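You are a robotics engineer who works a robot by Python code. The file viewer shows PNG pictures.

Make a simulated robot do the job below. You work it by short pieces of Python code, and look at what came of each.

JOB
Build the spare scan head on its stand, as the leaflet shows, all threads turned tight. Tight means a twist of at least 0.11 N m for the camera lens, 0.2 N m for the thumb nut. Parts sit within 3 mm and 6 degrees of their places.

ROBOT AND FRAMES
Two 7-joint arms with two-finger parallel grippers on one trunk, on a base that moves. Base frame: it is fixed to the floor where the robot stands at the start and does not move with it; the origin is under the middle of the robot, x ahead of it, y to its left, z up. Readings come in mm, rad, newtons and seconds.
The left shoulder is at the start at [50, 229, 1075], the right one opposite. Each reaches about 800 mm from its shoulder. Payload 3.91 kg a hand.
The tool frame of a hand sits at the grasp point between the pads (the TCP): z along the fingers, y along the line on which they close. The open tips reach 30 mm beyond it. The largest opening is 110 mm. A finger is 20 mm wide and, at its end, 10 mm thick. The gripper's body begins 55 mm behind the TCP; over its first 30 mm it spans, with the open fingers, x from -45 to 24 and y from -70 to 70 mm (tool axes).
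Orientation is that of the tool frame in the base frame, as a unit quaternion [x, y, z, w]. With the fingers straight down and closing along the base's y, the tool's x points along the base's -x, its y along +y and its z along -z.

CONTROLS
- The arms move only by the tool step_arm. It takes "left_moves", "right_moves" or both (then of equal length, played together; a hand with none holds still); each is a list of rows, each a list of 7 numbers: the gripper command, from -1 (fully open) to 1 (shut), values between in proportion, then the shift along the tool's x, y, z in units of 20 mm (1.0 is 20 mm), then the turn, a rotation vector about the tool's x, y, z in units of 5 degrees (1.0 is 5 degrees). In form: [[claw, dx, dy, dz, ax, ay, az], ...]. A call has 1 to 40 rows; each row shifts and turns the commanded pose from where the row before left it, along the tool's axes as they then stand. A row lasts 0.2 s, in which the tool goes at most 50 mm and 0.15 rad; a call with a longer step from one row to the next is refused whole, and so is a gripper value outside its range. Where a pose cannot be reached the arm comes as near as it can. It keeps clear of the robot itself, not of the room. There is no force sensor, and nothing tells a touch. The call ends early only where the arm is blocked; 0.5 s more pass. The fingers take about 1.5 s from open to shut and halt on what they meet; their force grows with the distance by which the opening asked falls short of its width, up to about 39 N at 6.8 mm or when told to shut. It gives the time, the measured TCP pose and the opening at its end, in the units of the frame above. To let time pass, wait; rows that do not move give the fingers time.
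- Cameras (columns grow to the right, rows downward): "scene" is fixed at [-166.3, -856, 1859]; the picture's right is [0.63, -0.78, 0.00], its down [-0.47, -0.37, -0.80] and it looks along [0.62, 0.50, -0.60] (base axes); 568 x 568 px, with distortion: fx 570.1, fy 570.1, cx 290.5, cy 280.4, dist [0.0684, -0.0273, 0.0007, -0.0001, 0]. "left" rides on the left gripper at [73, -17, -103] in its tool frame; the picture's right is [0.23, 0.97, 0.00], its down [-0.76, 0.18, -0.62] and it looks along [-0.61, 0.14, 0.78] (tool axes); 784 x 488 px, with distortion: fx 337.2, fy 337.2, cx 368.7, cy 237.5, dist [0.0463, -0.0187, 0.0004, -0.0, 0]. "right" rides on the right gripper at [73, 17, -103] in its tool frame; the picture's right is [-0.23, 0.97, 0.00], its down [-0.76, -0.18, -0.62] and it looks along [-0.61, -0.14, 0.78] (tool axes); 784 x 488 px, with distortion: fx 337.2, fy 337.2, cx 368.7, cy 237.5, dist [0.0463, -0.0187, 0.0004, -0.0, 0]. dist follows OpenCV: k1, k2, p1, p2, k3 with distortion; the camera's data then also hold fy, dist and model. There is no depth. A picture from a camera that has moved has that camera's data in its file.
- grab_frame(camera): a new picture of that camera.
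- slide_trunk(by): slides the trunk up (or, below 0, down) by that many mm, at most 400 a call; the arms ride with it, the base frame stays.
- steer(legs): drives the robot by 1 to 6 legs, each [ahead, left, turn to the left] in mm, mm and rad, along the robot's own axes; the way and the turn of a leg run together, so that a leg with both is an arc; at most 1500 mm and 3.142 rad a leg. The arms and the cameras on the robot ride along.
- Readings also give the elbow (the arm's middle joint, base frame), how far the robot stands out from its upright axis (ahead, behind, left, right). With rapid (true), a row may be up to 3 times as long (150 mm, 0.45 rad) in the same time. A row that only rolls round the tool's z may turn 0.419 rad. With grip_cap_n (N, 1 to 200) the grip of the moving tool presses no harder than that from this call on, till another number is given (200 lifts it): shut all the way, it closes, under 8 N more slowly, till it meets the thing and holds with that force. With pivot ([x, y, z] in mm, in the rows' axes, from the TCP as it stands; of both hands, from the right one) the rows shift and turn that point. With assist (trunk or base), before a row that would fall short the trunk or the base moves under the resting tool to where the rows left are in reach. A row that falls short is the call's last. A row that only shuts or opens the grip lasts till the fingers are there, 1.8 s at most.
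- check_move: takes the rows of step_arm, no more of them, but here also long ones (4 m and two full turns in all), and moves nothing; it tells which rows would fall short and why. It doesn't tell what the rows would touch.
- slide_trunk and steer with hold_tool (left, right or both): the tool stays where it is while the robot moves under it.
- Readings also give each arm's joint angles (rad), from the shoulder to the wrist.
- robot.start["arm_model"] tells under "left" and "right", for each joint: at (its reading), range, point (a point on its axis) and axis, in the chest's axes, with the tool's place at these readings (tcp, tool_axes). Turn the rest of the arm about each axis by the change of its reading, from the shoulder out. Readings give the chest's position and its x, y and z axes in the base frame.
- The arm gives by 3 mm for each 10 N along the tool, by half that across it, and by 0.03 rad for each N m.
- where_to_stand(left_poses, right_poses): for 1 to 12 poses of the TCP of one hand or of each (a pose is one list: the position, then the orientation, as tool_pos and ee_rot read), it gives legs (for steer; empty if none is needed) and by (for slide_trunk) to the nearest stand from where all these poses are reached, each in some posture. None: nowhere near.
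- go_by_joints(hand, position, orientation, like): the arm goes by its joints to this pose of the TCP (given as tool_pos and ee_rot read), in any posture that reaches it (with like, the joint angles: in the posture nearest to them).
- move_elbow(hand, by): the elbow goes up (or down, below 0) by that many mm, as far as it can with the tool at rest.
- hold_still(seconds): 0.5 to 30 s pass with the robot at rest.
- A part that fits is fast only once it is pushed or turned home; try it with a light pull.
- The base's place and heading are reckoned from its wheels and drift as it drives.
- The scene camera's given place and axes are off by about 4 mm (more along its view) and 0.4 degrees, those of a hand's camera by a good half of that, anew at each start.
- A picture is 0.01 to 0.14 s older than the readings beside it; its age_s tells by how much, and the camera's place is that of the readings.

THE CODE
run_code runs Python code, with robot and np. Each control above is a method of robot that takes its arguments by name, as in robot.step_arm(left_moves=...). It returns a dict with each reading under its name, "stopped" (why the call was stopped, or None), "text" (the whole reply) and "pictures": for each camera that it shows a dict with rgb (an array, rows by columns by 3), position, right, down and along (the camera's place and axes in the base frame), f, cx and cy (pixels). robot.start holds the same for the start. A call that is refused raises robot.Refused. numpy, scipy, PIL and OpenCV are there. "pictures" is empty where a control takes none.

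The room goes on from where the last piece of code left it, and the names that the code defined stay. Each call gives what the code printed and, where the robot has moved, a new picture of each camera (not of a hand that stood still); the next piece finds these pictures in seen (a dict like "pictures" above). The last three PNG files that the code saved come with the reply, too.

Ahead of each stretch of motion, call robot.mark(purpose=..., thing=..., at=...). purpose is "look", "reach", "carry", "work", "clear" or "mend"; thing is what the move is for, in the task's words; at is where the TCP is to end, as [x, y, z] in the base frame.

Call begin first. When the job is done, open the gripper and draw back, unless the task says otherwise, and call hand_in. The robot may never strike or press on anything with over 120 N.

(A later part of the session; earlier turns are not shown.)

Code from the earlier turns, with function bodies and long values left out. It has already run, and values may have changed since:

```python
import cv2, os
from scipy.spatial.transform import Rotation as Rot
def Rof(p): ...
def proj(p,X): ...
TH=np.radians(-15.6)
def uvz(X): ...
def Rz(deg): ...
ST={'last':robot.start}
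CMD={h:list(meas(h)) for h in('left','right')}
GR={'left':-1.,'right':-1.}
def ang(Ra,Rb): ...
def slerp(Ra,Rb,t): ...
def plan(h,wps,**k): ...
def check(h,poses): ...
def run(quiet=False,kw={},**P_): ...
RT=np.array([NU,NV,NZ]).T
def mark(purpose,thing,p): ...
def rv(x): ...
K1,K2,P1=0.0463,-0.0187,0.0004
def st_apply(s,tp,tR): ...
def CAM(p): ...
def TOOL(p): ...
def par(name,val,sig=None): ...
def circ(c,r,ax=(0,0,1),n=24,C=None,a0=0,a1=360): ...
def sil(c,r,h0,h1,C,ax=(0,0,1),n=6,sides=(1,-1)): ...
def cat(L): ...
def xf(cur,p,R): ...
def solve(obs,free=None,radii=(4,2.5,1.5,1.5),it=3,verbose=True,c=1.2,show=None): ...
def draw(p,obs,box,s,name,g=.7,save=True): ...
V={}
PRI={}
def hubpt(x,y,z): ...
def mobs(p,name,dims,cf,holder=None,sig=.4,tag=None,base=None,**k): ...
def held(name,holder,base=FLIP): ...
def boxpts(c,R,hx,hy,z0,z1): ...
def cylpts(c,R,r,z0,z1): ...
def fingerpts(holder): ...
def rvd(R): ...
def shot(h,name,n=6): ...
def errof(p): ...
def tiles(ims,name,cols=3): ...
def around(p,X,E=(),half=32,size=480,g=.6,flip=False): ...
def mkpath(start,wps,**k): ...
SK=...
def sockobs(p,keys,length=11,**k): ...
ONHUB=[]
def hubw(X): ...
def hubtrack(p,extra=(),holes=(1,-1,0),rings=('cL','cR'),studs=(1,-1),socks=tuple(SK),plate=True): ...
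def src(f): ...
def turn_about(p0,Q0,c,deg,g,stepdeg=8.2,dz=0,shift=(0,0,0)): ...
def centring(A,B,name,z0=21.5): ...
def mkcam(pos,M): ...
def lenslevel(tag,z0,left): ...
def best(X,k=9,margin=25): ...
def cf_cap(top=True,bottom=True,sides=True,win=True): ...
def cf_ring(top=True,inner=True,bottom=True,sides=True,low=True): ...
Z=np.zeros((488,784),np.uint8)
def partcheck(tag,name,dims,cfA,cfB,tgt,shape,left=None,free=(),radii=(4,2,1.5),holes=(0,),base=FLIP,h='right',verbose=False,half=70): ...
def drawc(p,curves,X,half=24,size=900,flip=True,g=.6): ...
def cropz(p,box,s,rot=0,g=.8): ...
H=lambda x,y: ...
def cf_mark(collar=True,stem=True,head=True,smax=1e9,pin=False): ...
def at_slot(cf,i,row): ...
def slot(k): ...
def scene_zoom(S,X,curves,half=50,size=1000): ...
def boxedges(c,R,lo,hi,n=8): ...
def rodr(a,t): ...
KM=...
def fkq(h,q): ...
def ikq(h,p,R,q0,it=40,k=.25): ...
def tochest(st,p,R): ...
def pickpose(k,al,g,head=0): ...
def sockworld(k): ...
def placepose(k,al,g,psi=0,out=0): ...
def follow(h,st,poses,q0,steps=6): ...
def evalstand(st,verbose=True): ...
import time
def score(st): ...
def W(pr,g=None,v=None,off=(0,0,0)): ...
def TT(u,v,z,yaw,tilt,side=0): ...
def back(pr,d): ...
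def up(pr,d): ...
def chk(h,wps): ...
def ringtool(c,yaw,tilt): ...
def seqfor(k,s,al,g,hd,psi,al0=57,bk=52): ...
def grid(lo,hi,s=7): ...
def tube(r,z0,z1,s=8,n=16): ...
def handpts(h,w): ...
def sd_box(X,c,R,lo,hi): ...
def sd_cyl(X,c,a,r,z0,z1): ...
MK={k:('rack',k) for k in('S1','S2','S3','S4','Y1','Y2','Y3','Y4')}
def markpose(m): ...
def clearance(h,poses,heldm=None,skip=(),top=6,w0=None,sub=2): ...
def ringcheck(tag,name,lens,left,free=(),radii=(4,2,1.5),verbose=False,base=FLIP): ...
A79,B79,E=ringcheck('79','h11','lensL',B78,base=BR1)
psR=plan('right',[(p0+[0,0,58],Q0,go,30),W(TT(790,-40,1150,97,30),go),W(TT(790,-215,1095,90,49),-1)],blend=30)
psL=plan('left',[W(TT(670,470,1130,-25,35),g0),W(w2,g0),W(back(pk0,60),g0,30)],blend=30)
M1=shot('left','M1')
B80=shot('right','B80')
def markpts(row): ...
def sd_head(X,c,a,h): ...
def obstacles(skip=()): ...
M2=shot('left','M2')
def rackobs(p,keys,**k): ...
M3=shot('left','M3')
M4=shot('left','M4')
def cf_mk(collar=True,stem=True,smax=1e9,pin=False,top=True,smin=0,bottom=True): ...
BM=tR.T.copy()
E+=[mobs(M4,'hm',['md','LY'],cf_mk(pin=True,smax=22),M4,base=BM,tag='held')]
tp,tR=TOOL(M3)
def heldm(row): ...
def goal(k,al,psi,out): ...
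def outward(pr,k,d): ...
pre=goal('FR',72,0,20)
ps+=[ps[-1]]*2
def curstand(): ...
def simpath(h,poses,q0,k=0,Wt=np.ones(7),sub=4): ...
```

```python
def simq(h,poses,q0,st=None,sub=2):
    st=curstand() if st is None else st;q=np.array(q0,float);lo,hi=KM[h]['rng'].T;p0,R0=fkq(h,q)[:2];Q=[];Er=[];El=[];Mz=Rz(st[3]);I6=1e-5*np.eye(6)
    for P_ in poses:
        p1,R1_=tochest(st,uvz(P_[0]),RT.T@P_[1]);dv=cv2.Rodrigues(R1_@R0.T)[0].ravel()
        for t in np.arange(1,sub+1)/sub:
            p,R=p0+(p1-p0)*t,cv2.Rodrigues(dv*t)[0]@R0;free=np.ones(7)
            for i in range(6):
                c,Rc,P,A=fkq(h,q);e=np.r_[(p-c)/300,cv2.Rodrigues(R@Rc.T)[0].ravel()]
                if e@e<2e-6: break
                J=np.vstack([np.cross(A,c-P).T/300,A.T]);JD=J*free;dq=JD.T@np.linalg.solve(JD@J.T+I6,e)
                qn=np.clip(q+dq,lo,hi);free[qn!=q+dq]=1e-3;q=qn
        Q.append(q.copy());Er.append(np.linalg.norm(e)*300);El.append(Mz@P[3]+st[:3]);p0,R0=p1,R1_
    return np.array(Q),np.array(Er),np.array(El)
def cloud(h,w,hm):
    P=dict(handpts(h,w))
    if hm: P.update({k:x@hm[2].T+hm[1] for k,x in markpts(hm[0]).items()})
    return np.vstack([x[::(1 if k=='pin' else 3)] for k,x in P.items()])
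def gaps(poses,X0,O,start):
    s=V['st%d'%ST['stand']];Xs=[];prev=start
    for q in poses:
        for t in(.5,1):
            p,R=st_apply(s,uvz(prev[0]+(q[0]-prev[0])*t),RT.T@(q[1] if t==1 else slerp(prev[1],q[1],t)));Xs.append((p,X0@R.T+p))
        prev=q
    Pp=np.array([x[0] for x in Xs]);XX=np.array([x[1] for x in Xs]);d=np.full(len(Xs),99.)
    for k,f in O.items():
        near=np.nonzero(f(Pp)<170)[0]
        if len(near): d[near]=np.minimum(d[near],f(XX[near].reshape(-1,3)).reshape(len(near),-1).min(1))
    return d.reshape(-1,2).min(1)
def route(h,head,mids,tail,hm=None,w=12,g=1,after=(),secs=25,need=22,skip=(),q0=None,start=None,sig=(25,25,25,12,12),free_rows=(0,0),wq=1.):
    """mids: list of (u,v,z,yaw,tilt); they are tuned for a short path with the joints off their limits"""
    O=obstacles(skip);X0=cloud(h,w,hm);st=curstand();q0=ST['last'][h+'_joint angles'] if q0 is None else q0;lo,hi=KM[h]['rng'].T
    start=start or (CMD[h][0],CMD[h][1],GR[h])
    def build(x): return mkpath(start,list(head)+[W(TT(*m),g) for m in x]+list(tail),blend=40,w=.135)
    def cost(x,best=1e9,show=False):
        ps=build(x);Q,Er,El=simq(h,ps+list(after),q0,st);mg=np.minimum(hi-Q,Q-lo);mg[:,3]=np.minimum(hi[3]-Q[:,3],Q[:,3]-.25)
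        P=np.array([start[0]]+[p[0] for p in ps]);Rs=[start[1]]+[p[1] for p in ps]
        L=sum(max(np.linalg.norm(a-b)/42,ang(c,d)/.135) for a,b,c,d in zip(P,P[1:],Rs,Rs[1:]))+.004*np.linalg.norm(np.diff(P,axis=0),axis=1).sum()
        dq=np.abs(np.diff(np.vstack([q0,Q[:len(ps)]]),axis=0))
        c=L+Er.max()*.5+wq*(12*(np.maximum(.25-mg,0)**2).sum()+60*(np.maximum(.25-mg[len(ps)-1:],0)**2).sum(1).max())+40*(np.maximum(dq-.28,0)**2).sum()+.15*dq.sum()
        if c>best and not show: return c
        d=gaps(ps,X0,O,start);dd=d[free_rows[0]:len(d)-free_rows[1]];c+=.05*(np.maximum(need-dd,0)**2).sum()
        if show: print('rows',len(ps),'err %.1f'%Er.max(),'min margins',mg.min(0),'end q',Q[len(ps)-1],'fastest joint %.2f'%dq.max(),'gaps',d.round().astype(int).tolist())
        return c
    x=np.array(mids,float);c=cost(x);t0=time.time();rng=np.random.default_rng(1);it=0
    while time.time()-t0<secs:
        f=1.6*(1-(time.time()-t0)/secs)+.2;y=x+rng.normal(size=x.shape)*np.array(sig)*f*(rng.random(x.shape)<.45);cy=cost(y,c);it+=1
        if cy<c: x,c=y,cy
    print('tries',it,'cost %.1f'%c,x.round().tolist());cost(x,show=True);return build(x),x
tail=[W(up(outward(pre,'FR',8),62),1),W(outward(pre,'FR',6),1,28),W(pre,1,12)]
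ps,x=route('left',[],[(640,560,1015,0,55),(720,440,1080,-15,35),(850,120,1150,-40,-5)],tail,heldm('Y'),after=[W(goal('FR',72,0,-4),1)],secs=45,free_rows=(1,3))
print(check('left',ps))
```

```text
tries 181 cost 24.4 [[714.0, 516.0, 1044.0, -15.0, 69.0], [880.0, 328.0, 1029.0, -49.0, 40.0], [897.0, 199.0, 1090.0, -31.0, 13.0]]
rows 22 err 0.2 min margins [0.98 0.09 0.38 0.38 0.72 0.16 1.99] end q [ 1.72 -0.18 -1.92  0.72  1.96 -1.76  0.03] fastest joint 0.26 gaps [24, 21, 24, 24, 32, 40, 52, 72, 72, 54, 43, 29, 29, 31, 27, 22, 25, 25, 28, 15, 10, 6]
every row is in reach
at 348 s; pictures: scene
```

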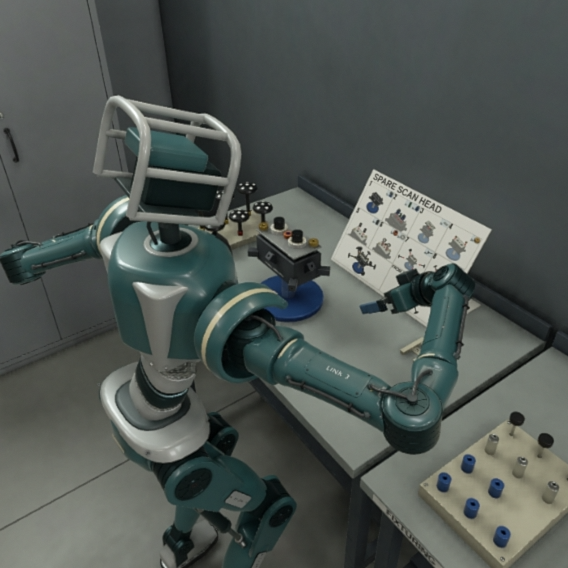

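```python
def armgap(h,ps,q0=None,skip=()):
    st=curstand();Q,Er,El=simq(h,ps,ST['last'][h+'_joint angles'] if q0 is None else q0);O=obstacles(skip);best=(1e9,)
    for i,q in enumerate(Q):
        P=fkq(h,q)[2]@Rz(st[3]).T+st[:3];X=np.vstack([np.linspace(P[3],P[5],12),np.linspace(P[1],P[3],8)[3:]])
        for k,f in O.items():
            d=f(X).min()-60
            if d<best[0]: best=(round(d),k,i)
    return best
print(armgap('left',ps));clearance('left',ps,heldm('Y'),top=8)
assert armgap('left',ps)[0]>15
run(left=ps+[ps[-1]]*2)
def mkcheck(tag,k,row,second=True,free=(),radii=(4,2,1.5),verbose=False,pin=True,bottom=True):
    global Bref
    A=shot('left','M'+tag);PRI['d_M'+tag]=(np.zeros(6),np.array([1.2,1.2,1.2,.15,.15,.2]))
    c,R=held('hm',A,BM);h=V['L'+row][0];N=[cylpts(c,R,4.3,-14,0),cylpts(c,R,8.8,0,16),cylpts(c,R,6.8,16,h),cylpts(c,R,33,h-2,h+14)]
    others=[]
    for m in MK:
        if MK[m] and MK[m][0]=='hub':
            c2,S2=sockworld(MK[m][1]);h2=V['L'+m[0]][0];others+=[cylpts(c2,S2,8.8,0,16),cylpts(c2,S2,6.8,16,h2),cylpts(c2,S2,33,h2-2,h2+14)]
    E=hubtrack(A,N+others,studs=(),rings=(),holes=())+[mobs(A,'hm',['md','L'+row],cf_mk(pin='sides' if pin else False,smax=22,bottom=bottom),A,base=BM,tag='held',occ=Z)]
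    fr=['d_M'+tag]+list(free);B=None
    if second:
        B=shot('right','B'+tag);V['d_B'+tag]=V['d_'+Bref['name']]+np.r_[Bref['tp']-B['tp'],rvd(Bref['tR']@B['tR'].T)];PRI['d_B'+tag]=(V['d_B'+tag].copy(),np.array([1.,1,1,.15,.15,.15]))
        fp=fingerpts(A);E+=hubtrack(B,N+fp+others,holes=(),rings=(),studs=());fr+=['d_B'+tag]
    solve(E,free=fr,radii=radii,verbose=verbose)
    if B is not None: Bref=B
    c,R=held('hm',A,BM);sc,S=sockworld(k)
    print(tag,k,'tip in socket',S.T@(c-R[:,2]*V['md'][7]-sc),'collar',S.T@(c-sc),'tilt',np.degrees(S.T@R[:,2])[:2],'hm',V['hm'],'err in socket axes',S.T@errof(A)[0],errof(A)[1],'w',A['w'])
    ims=[around(A,sc,E,half=70,size=700,g=.55)]
    if B is not None:
        Cb=CAM(B)['position'];cur=xf(cf_mk(pin=pin,smax=200)(R.T@(Cb-c),R.T@(Cb-c),V['md'],V['L'+row]),c,R)[0]
        ims+=[drawc(B,[cur,circ(sc,4.7,S[:,2],n=16)[0]],sc+S[:,2]*22,half=35,size=700,g=.55)]
    tiles(ims,'t.png',2);return A,B,E
Bref=B80
E=hubtrack(B80,(),studs=(),rings=(),holes=());PRI['d_B80']=(np.zeros(6),np.array([1.5,1.5,1.5,.15,.15,.15]));solve(E,free=['d_B80'],radii=(4,2,1.5))
M5,B5_,E=mkcheck('81','FR','Y',verbose=True,radii=(6,4,2,1.5))
```

```text
(49, 'lens', 20)
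left 22 rows; nearest: pin-sockFR 6@21, finger-S1head 19@1, pin-sockF 22@15, pin-rack 24@0, finger-Y2head 24@2, stem-S1head 24@2, pin-S2head 24@3, pin-hub 25@17
left t 352.4 uvz [898.45  17.66 994.  ] err [-0.02 -1.01 -0.25] rot err deg [-0.12 -0.22  0.07] w 12.4 q [1.73, -0.175, -1.934, 0.733, 1.977, -1.745, 0.03] elbow [ 720.48  178.73 1206.5 ] chest z 1166.3
d_B80 [ 1.18 -0.01 -0.5   0.05  0.13  0.06] +- [0.4  0.46 0.44 0.07 0.07 0.06]
B80/plate n14 0.15; B80/sock n114 0.65; B80/sring n44 0.23
<string>:22: RuntimeWarning: invalid value encountered in cast
d_B81 [ 1.36 -0.08 -0.09  0.07  0.09  0.07] +- [0.38 0.49 0.42 0.07 0.07 0.06]
d_M81 [0. 0. 0. 0. 0. 0.] +- [1.2  1.2  1.2  0.15 0.15 0.2 ]
M81/plate n0 0.00; M81/sock n0 0.00; M81/sring n0 0.00; M81/held n64 0.31; B81/plate n14 0.14; B81/sock n109 0.65; B81/sring n41 0.23
81 FR tip in socket [-0.43 -0.57  6.59] collar [-0.46 -0.51 20.57] tilt [-0.11  0.26] hm [31.75 -0.13 35.2  -0.1   0.    0.  ] err in socket axes [-0.56 -0.32  0.46] [-0.13 -0.24 -0.11] w 12.4
at 352 s; pictures: scene, left, t.png
```

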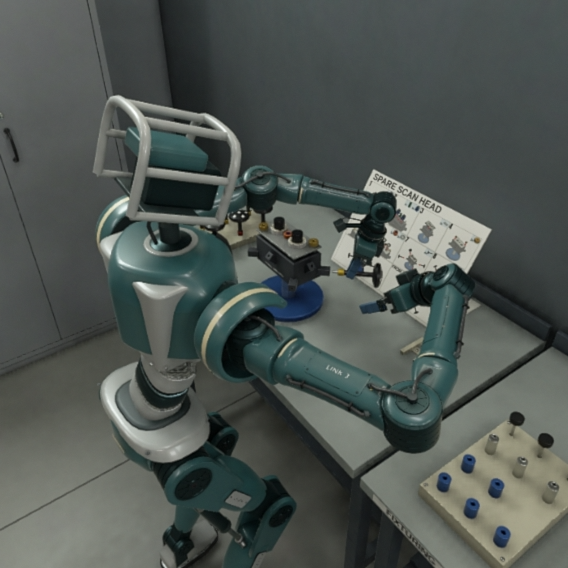

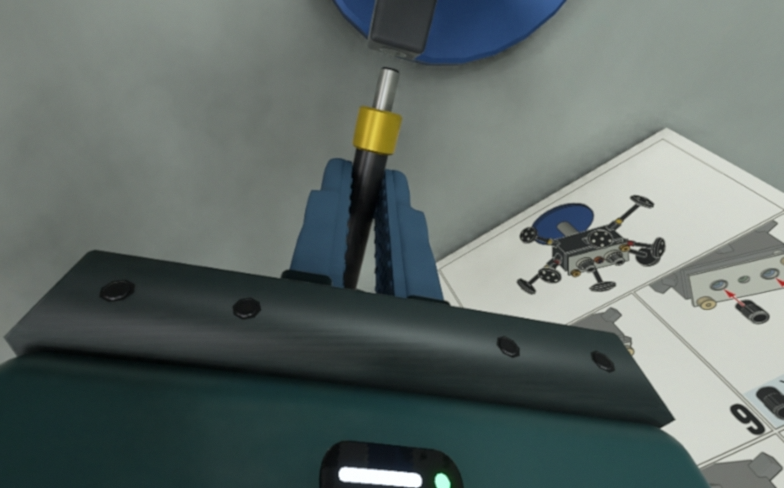

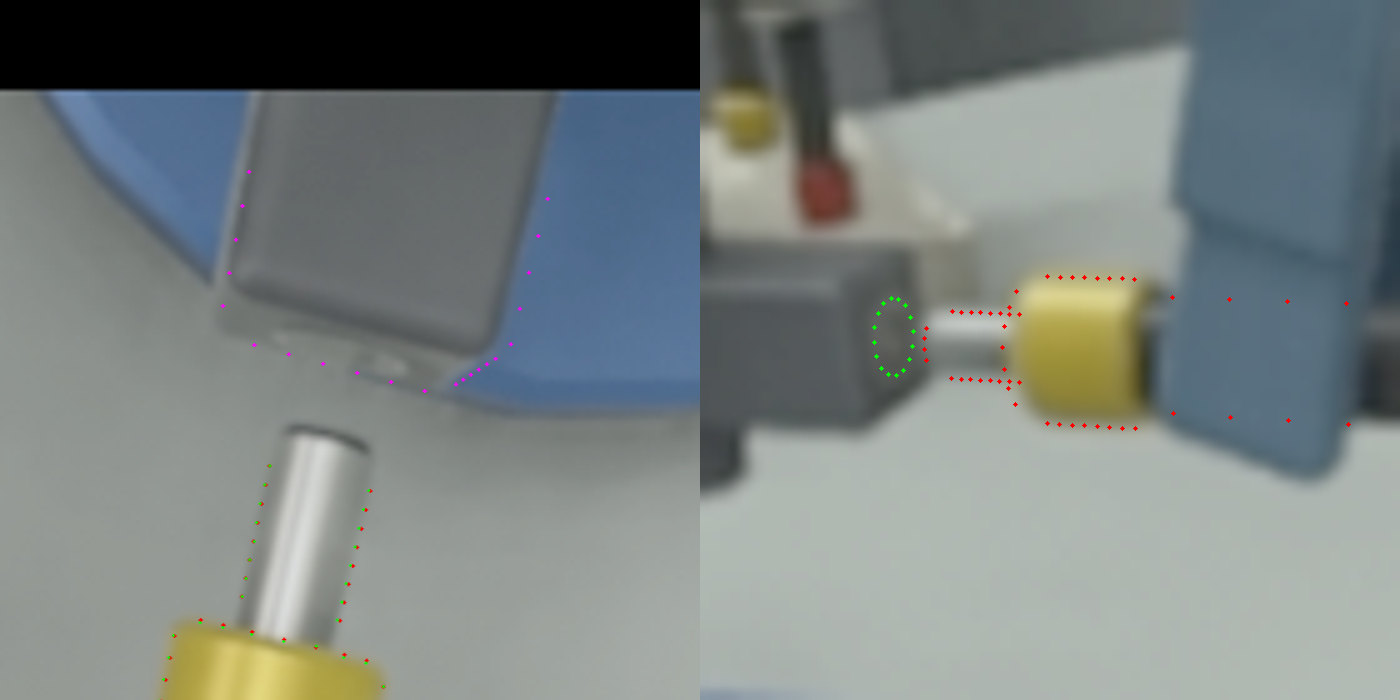

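```python
def occl(p,polys,key='occ',grow=2):
    c=CAM(p);m=np.zeros((488,784),np.uint8);Rc=Rof(c)
    for X in polys:
        Y=(np.array(X,float)-c['position'])@Rc
        if (Y[:,2]<8).all(): continue
        if (Y[:,2]<8).any():
            a,b=Y[Y[:,2]>=8],Y[Y[:,2]<8];t=(a[:,None,2]-8)/(a[:,None,2]-b[None,:,2]);Y=np.vstack([a,(a[:,None]+(b[None]-a[:,None])*t[...,None]).reshape(-1,3)])
        x=Y[:,:2]/Y[:,2:];r2=np.minimum((x**2).sum(1),1.3)[:,None];uv=np.clip(337.2*x*(1+K1*r2+K2*r2*r2)+[368.7,237.5],-3e4,3e4)
        cv2.fillConvexPoly(m,cv2.convexHull(uv.round().astype(np.int32)),1)
    m=cv2.dilate(m,np.ones((2*grow+1,2*grow+1),np.uint8))
    if key: p[key]=m
    return m
def infov(o):
    (C,M),a=o.cam([V[k] for k in o.all]);X=o.fn(C,*a)[0];Y=(X-C)@M;return Y
def mkcheck(tag,k,row,second=True,free=(),radii=(4,2,1.5),verbose=False,pin=True,bottom=True,again=None,Bheld=True,socks=None):
    global Bref
    A=again[0] if again else shot('left','M'+tag);PRI['d_M'+tag]=(np.zeros(6),np.array([1.2,1.2,1.2,.15,.15,.2]))
    c,R=held('hm',A,BM);h=V['L'+row][0];N=[cylpts(c,R,4.3,-14,0),cylpts(c,R,8.8,0,16),cylpts(c,R,6.8,16,h),cylpts(c,R,33,h-2,h+14)]
    others=[]
    for m in MK:
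        if MK[m] and MK[m][0]=='hub':
            c2,S2=sockworld(MK[m][1]);h2=V['L'+m[0]][0];others+=[cylpts(c2,S2,8.8,0,16),cylpts(c2,S2,6.8,16,h2),cylpts(c2,S2,33,h2-2,h2+14)]
    cA=CAM(A);vis=[]
    for q in SK:
        Y=(sockworld(q)[0]-cA['position'])@Rof(cA)
        if Y[2]>40 and abs(Y[0])<1.15*Y[2] and abs(Y[1])<.8*Y[2]: vis.append(q)
    E=hubtrack(A,N+others,studs=(),rings=(),holes=(),socks=tuple(q for q in vis if q!=k),plate=len(k)==1)
    pm=occl(A,N+others+[hubw(x) for x in ONHUB]+[hubw(boxpts(np.array([0,0,19.6]),np.eye(3),45,85,-4.6,0))],key=None)
    E+=sockobs(A,[k],length=16 if len(k)==2 else 11,occ=pm)
    E+=[mobs(A,'hm',['md','L'+row],cf_mk(pin='sides' if pin else False,smax=22,bottom=bottom),A,base=BM,tag='held',occ=Z)]
    fr=['d_M'+tag]+list(free);B=None
    if second:
        if again: B=again[1]
        else:
            B=shot('right','B'+tag);V['d_B'+tag]=V['d_'+Bref['name']]+np.r_[Bref['tp']-B['tp'],rvd(Bref['tR']@B['tR'].T)];PRI['d_B'+tag]=(V['d_B'+tag].copy(),np.array([1.,1,1,.15,.15,.15]))
        fp=fingerpts(A);E+=hubtrack(B,N+fp+others,holes=(),rings=(),studs=());fr+=['d_B'+tag]
        if Bheld:
            oc=occl(B,fp+[hubw(boxpts(np.zeros(3),np.eye(3),45,85,-70,19.6))]*(k not in('R','NR','FR'))+others,key=None,grow=1)
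            E+=[mobs(B,'hm',['md','L'+row],cf_mk(pin='sides' if pin else False,smin=45,top=False,bottom=False),A,base=BM,tag='held',occ=oc)]
    solve(E,free=fr,radii=radii,verbose=verbose)
    if B is not None: Bref=B
    c,R=held('hm',A,BM);sc,S=sockworld(k)
    print(tag,k,'tip in socket',S.T@(c-R[:,2]*V['md'][7]-sc),'collar',S.T@(c-sc),'tilt',np.degrees(S.T@R[:,2])[:2],'hm',V['hm'],'err in socket axes',S.T@errof(A)[0],errof(A)[1],'w',A['w'])
    ims=[around(A,sc+S[:,2]*5,E,half=70,size=700,g=.55)]
    if B is not None: ims+=[around(B,sc+S[:,2]*22,E,half=35,size=700,g=.55,flip=True)]
    tiles(ims,'t.png',2);return A,B,E
PRI['hm']=(V['hm'].copy(),np.array([.5,.2,.5,.3,.3,1e-5]))
M5,B5_,E=mkcheck('81','FR','Y',verbose=True,radii=(5,3,2,1.5),again=(M5,B5_),free=['hm'])
draw(B5_,E,(280,100,470,250),6,'t2.png',g=.55)
```

```text
d_B81 [ 1.35 -0.22 -0.04  0.07  0.09  0.07] +- [0.38 0.49 0.42 0.07 0.07 0.06]
d_M81 [ 0.47  1.01 -0.05 -0.02  0.01  0.01] +- [0.19 0.21 0.35 0.14 0.14 0.18]
hm [31.6  -0.21 35.38 -0.05 -0.07  0.  ] +- [0.11 0.04 0.28 0.24 0.18 0.  ]
M81/sock n20 0.72; M81/held n64 0.22; B81/plate n14 0.15; B81/sock n111 0.66; B81/sring n41 0.23; B81/held n48 0.39
81 FR tip in socket [ 0.52 -0.86  6.31] collar [ 0.5  -0.78 20.3 ] tilt [-0.08  0.34] hm [31.6  -0.21 35.38 -0.05 -0.07  0.  ] err in socket axes [ 0.49 -0.37  0.09] [-0.15 -0.23 -0.1 ] w 12.4
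at 352 s; pictures: t.png, t2.png
```

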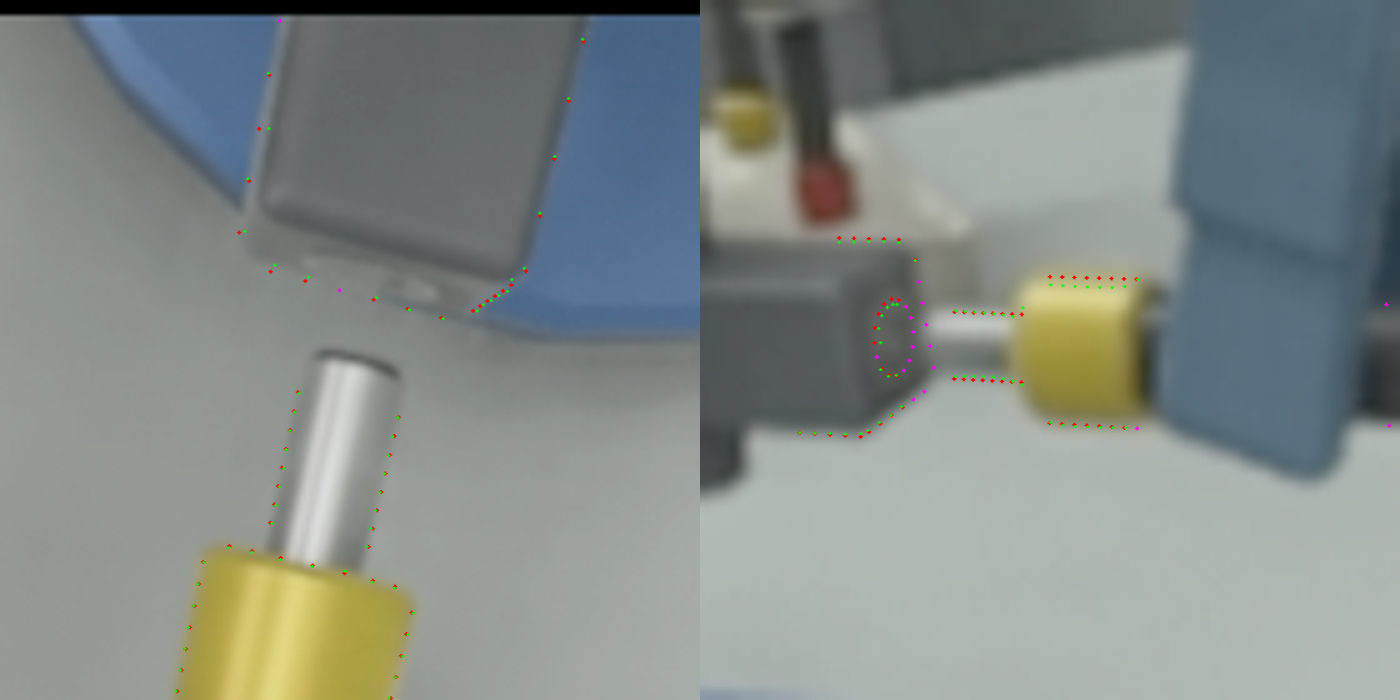

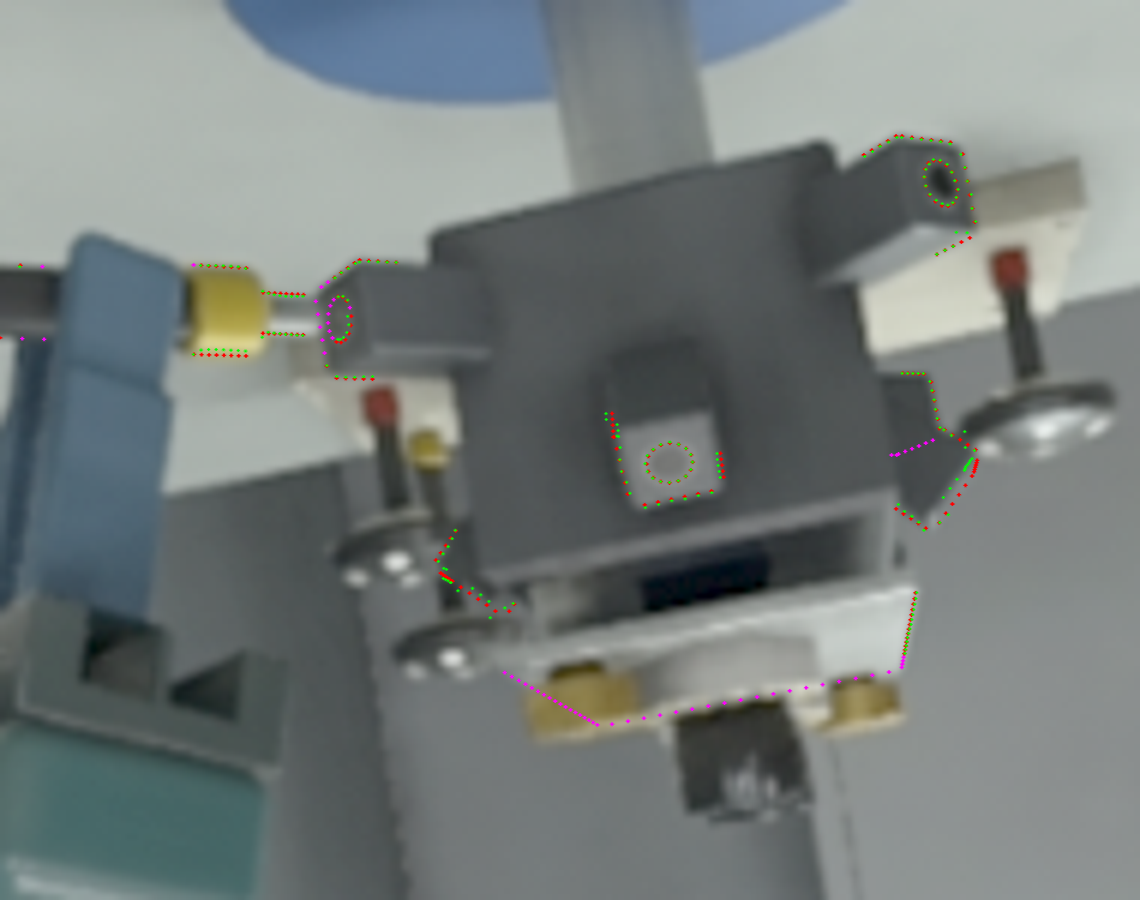

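```python
def sockmove(k,d,steps):
    """d: shift across the socket (x,y); steps: distances along it, inwards"""
    S=sockworld(k)[1];s=V['st%d'%ST['stand']];M=RT@rv([0,0,s[2]]).T@S;p0,Q0=CMD['left']
    return run(left=[(p0+M@np.array([d[0]*(.8 if i==0 and len(steps)>1 else 1),d[1]*(.8 if i==0 and len(steps)>1 else 1),-x]),Q0,GR['left']) for i,x in enumerate(steps)],quiet=True)
sockmove('FR',(-.45,.85),[1.5,3.8,6.4,8.9,8.9])
M6,B6_,E=mkcheck('82','FR','Y',radii=(3,2,1.5))
```

```text
82 FR tip in socket [-0.   -0.35 -1.45] collar [-0.04 -0.28 12.53] tilt [-0.15  0.28] hm [31.6  -0.21 35.38 -0.05 -0.07  0.  ] err in socket axes [ 0.33 -0.76  1.25] [-0.08 -0.22 -0.16] w 12.4
at 354 s; pictures: scene, left, t.png
```

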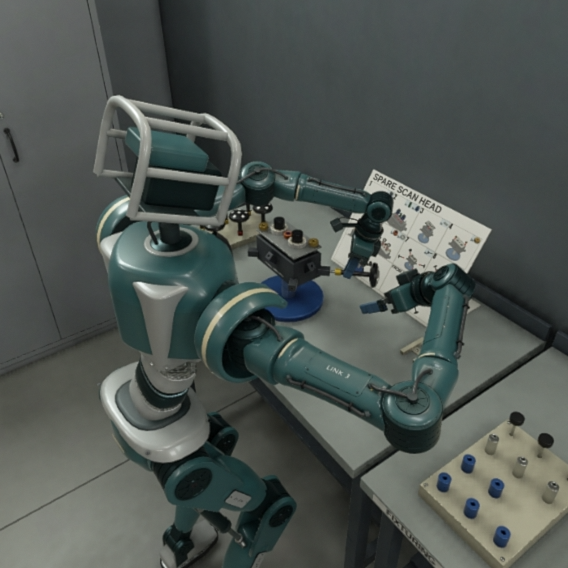

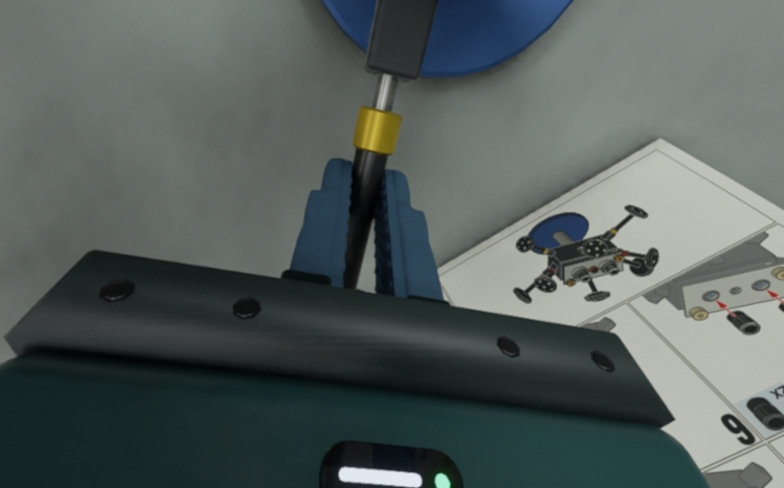

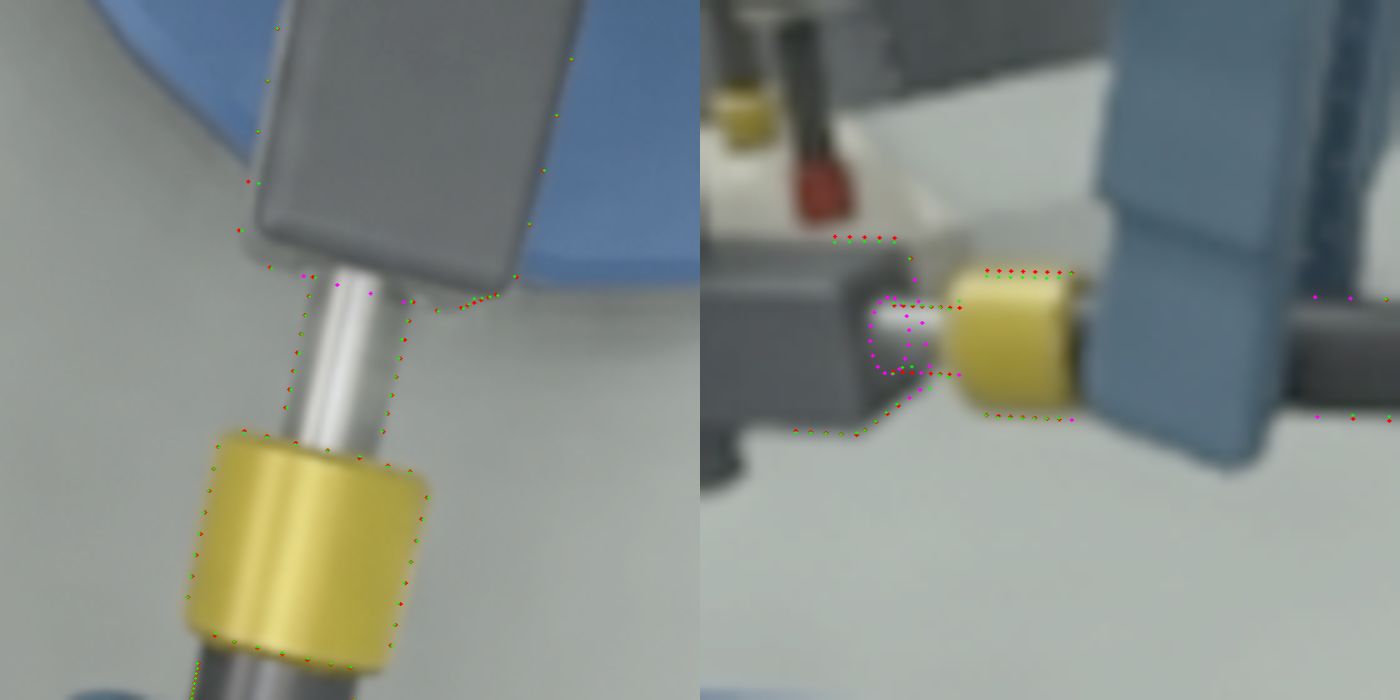

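```python
sockmove('FR',(0,.2),[1.5,3,3])
M7,B7_,E=mkcheck('83','FR','Y',radii=(3,2,1.5),pin=False)
```

```text
83 FR tip in socket [-0.71 -0.19 -3.75] collar [-0.74 -0.15 10.24] tilt [-0.14  0.15] hm [31.6  -0.21 35.38 -0.05 -0.07  0.  ] err in socket axes [-0.33 -0.93  2.02] [-0.05 -0.06 -0.15] w 12.4
at 354 s; pictures: scene, t.png
```

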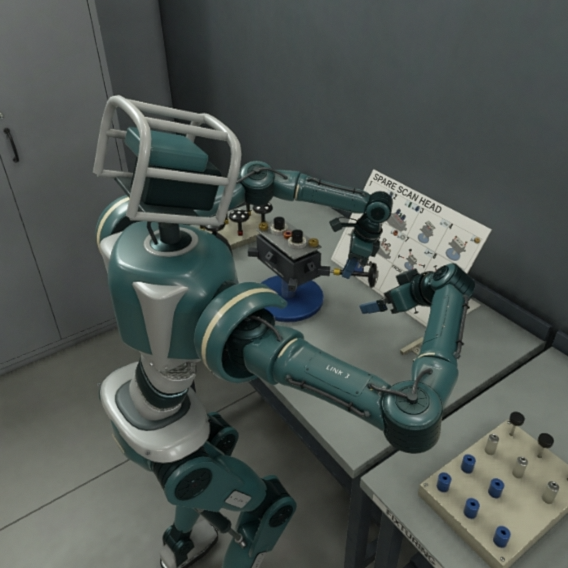

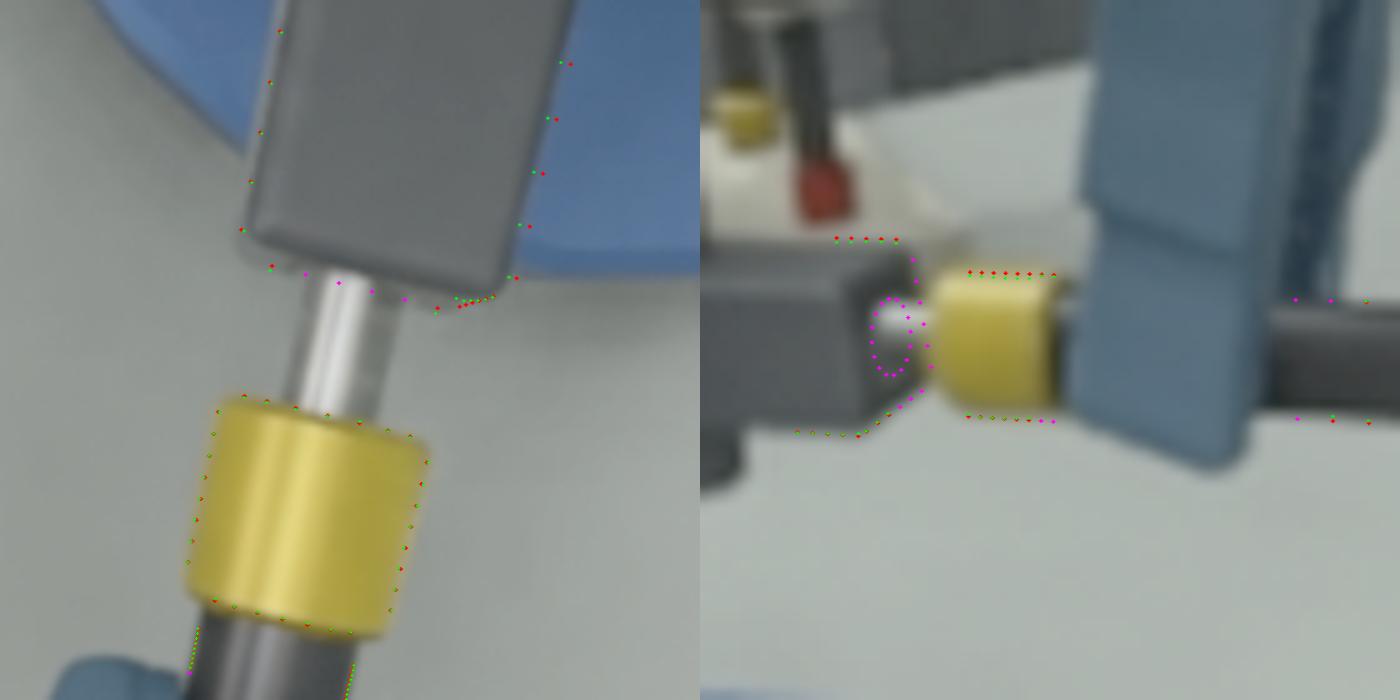

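```python
def hubshift(Ba,Bb):
    """motion of the hub against the room between two pictures of the resting right camera, in pixels"""
    g=lambda p:cv2.cvtColor(np.clip(p['rgb'],0,255).astype(np.float32),cv2.COLOR_RGB2GRAY)
    a,b=g(Ba),g(Bb);out=[]
    c=proj(CAM(Ba),hubpt(0,-60,15))[0].astype(int);f=proj(CAM(Ba),hubpt(0,-60,-183))[0].astype(int)
    for (x0,y0,x1,y1) in((c[0]-32,c[1]-14,c[0]+32,c[1]+28),(f[0]-66,max(f[1]-22,0),f[0]+66,f[1]+18),(40,5,160,110),(530,0,640,70)):
        Wm=np.eye(2,3,dtype=np.float32)
        try: cv2.findTransformECC(a[y0:y1,x0:x1].copy(),b[y0:y1,x0:x1].copy(),Wm,cv2.MOTION_TRANSLATION,(3,60,1e-6),None,3)
        except Exception: Wm[:]=np.nan
        out.append(Wm[:,2].copy())
    out=np.array(out);print('hub top, foot, room shifts px',out.round(2).tolist());return out
hubshift(B5_,B7_)
sockmove('FR',(0,0),[2.5,5,5])
M8,B8_,E=mkcheck('84','FR','Y',radii=(3,2,1.5),pin=False);hubshift(B5_,B8_);
```

```text
hub top, foot, room shifts px [[0.05999999865889549, -0.07999999821186066], [0.009999999776482582, 0.03999999910593033], [0.4000000059604645, 0.10000000149011612], [-0.05000000074505806, 0.029999999329447746]]
84 FR tip in socket [ -0.76  -0.2  -10.1 ] collar [-0.79 -0.18  3.89] tilt [-0.12  0.1 ] hm [31.6  -0.21 35.38 -0.05 -0.07  0.  ] err in socket axes [-0.39 -0.99  0.69] [ 0.04 -0.07 -0.14] w 12.4
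hub top, foot, room shifts px [[0.14000000059604645, -0.07999999821186066], [0.019999999552965164, 0.03999999910593033], [0.4000000059604645, 0.12999999523162842], [-0.05999999865889549, -0.009999999776482582]]
at 355 s; pictures: scene, left, t.png
```

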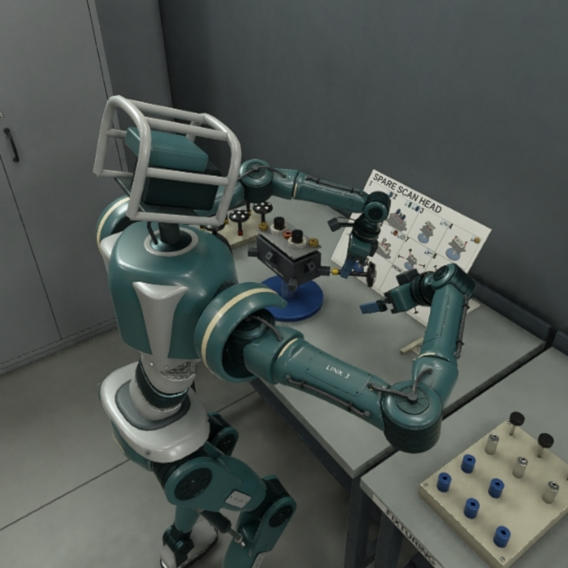

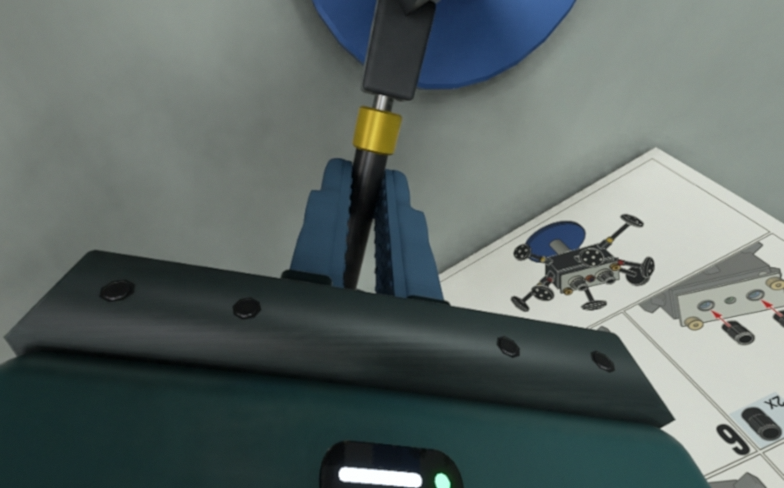

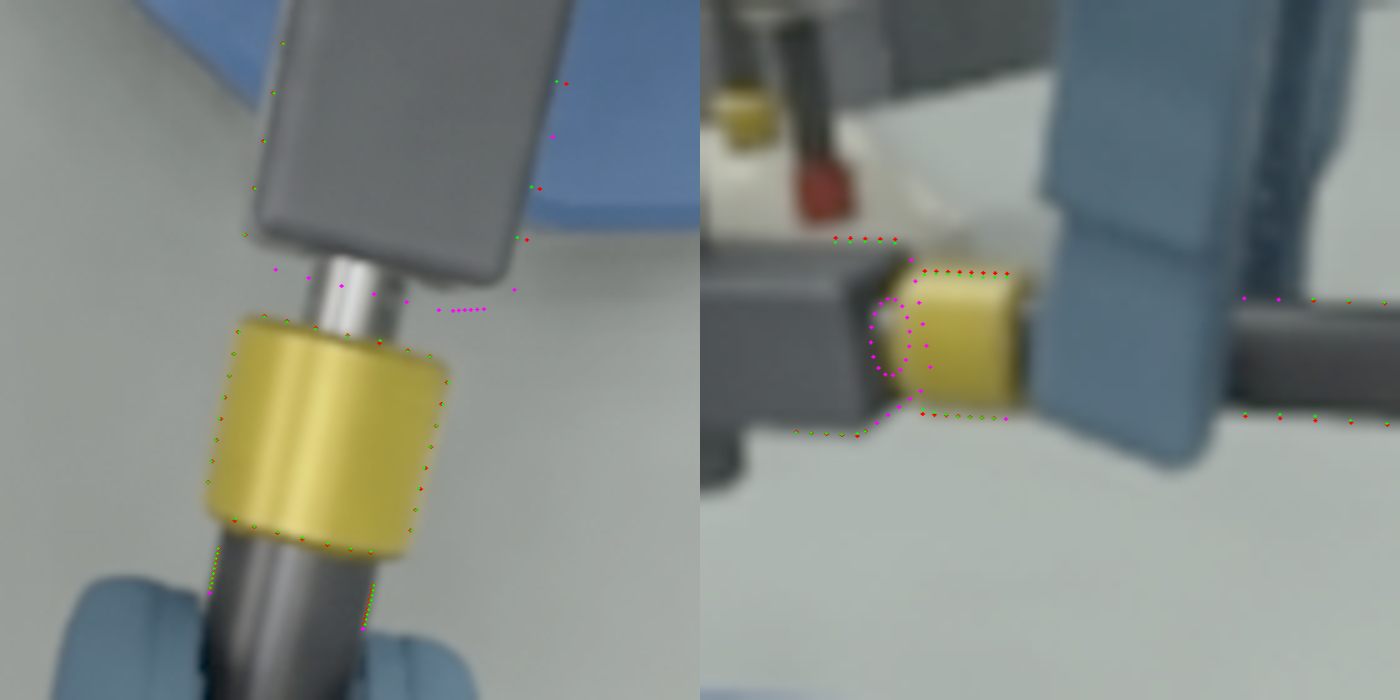

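```python
def along(k,p): return float(sockworld(k)[1][:,2]@(uvz(p['meas'][0])-sockworld(k)[0]))
def alongc(k,p): return float(sockworld(k)[1][:,2]@(uvz(p['cmd'][0])-sockworld(k)[0]))
for p in(M5,M6,M7,M8): print(p['name'],round(along('FR',p),2),round(alongc('FR',p),2),round(sockworld('FR')[1][:,2]@(p['est'][1]-sockworld('FR')[0]),2))
mark('work','long marker arm',W(goal('FR',72,0,0))[0])
sockmove('FR',(0,0),[2.2,4.2,5.6,5.6])
M9,B9_,E=mkcheck('85','FR','Y',radii=(3,2,1.5),pin=False,bottom=False);hubshift(B5_,B9_)
p=M9;print(p['name'],round(along('FR',p),2),round(alongc('FR',p),2),round(sockworld('FR')[1][:,2]@(p['est'][1]-sockworld('FR')[0]),2))
```

```text
M81 63.33 62.64 63.14
M82 54.23 53.74 54.58
M83 51.79 50.74 51.75
M84 46.29 45.74 46.62
85 FR tip in socket [ -0.68  -0.11 -13.3 ] collar [-0.73 -0.06  0.68] tilt [-0.17  0.2 ] hm [31.6  -0.21 35.38 -0.05 -0.07  0.  ] err in socket axes [-0.39 -0.8   3.04] [ 0.02 -0.19 -0.18] w 12.4
hub top, foot, room shifts px [[0.41999998688697815, 0.03999999910593033], [0.25999999046325684, 0.20999999344348907], [0.9599999785423279, 0.5400000214576721], [0.05000000074505806, -0.07999999821186066]]
M85 42.71 40.14 42.65
at 356 s; pictures: scene, left, t.png
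```

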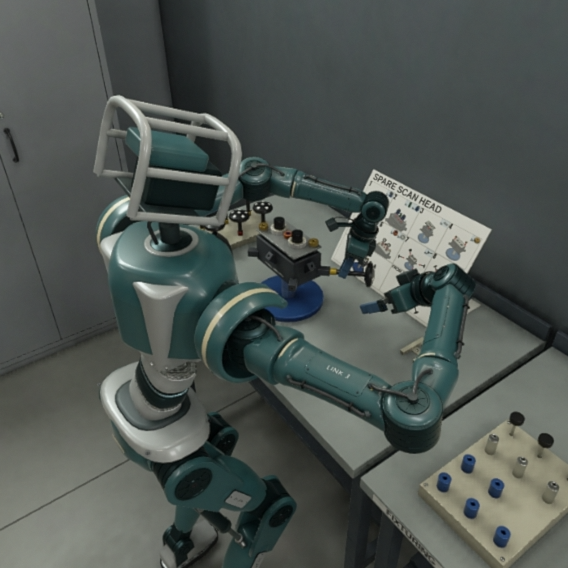

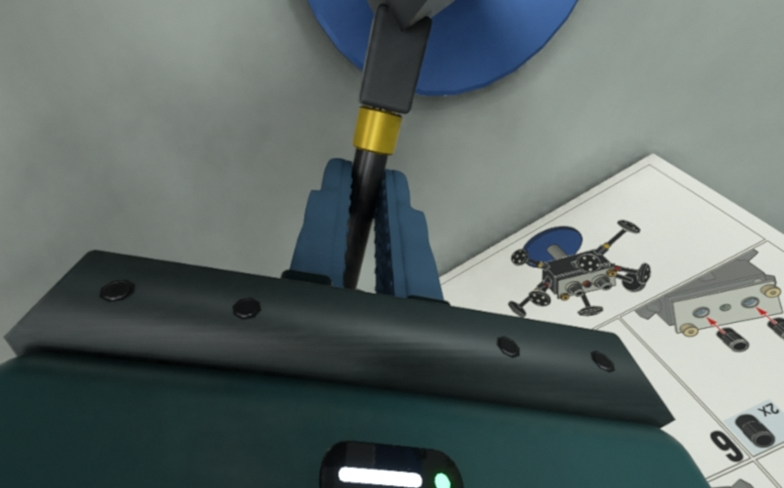

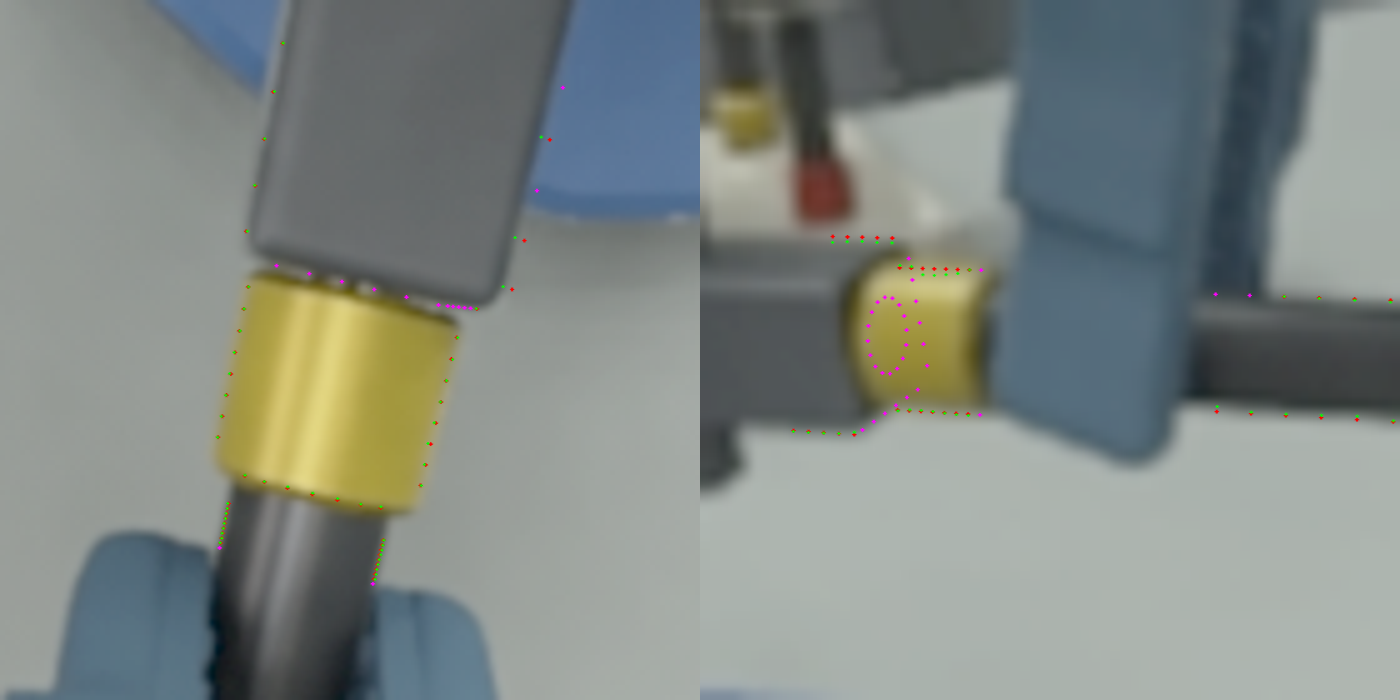

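```python
def al3(k,p): return (round(along(k,p),2),round(alongc(k,p),2),round(sockworld(k)[1][:,2]@(p['est'][1]-sockworld(k)[0]),2))
sockmove('FR',(0,0),[1.5,1.5])
M10,B10_,E=mkcheck('86','FR','Y',radii=(3,2,1.5),pin=False,bottom=False);hubshift(B5_,B10_);print(al3('FR',M10))
sockmove('FR',(0,0),[-2.5,-4.6,-4.6])
M11,B11_,E=mkcheck('87','FR','Y',radii=(3,2,1.5),pin=False,bottom=False);hubshift(B5_,B11_);print(al3('FR',M11))
tiles([cropz(p,(345,80,425,160),6,g=.6) for p in(M9,M10,M11)],'t2.png',3)
```

```text
86 FR tip in socket [ -0.65  -0.04 -13.32] collar [-0.69  0.01  0.66] tilt [-0.18  0.19] hm [31.6  -0.21 35.38 -0.05 -0.07  0.  ] err in socket axes [-0.36 -0.73  4.52] [ 0.   -0.17 -0.2 ] w 12.4
hub top, foot, room shifts px [[0.6899999976158142, 0.14000000059604645], [0.5699999928474426, 0.3799999952316284], [1.659999966621399, 0.9900000095367432], [0.15000000596046448, -0.1599999964237213]]
(42.66, 38.64, np.float64(42.21))
87 FR tip in socket [ -0.67  -0.33 -13.3 ] collar [-0.7  -0.29  0.68] tilt [-0.14  0.19] hm [31.6  -0.21 35.38 -0.05 -0.07  0.  ] err in socket axes [-0.34 -1.04 -0.06] [ 0.02 -0.18 -0.15] w 12.4
hub top, foot, room shifts px [[-0.14000000059604645, -0.07999999821186066], [-0.23000000417232513, -0.09000000357627869], [-0.30000001192092896, -0.25999999046325684], [-0.17000000178813934, 0.12999999523162842]]
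(42.71, 43.24, np.float64(42.46))
at 357 s; pictures: scene, t.png, t2.png
```

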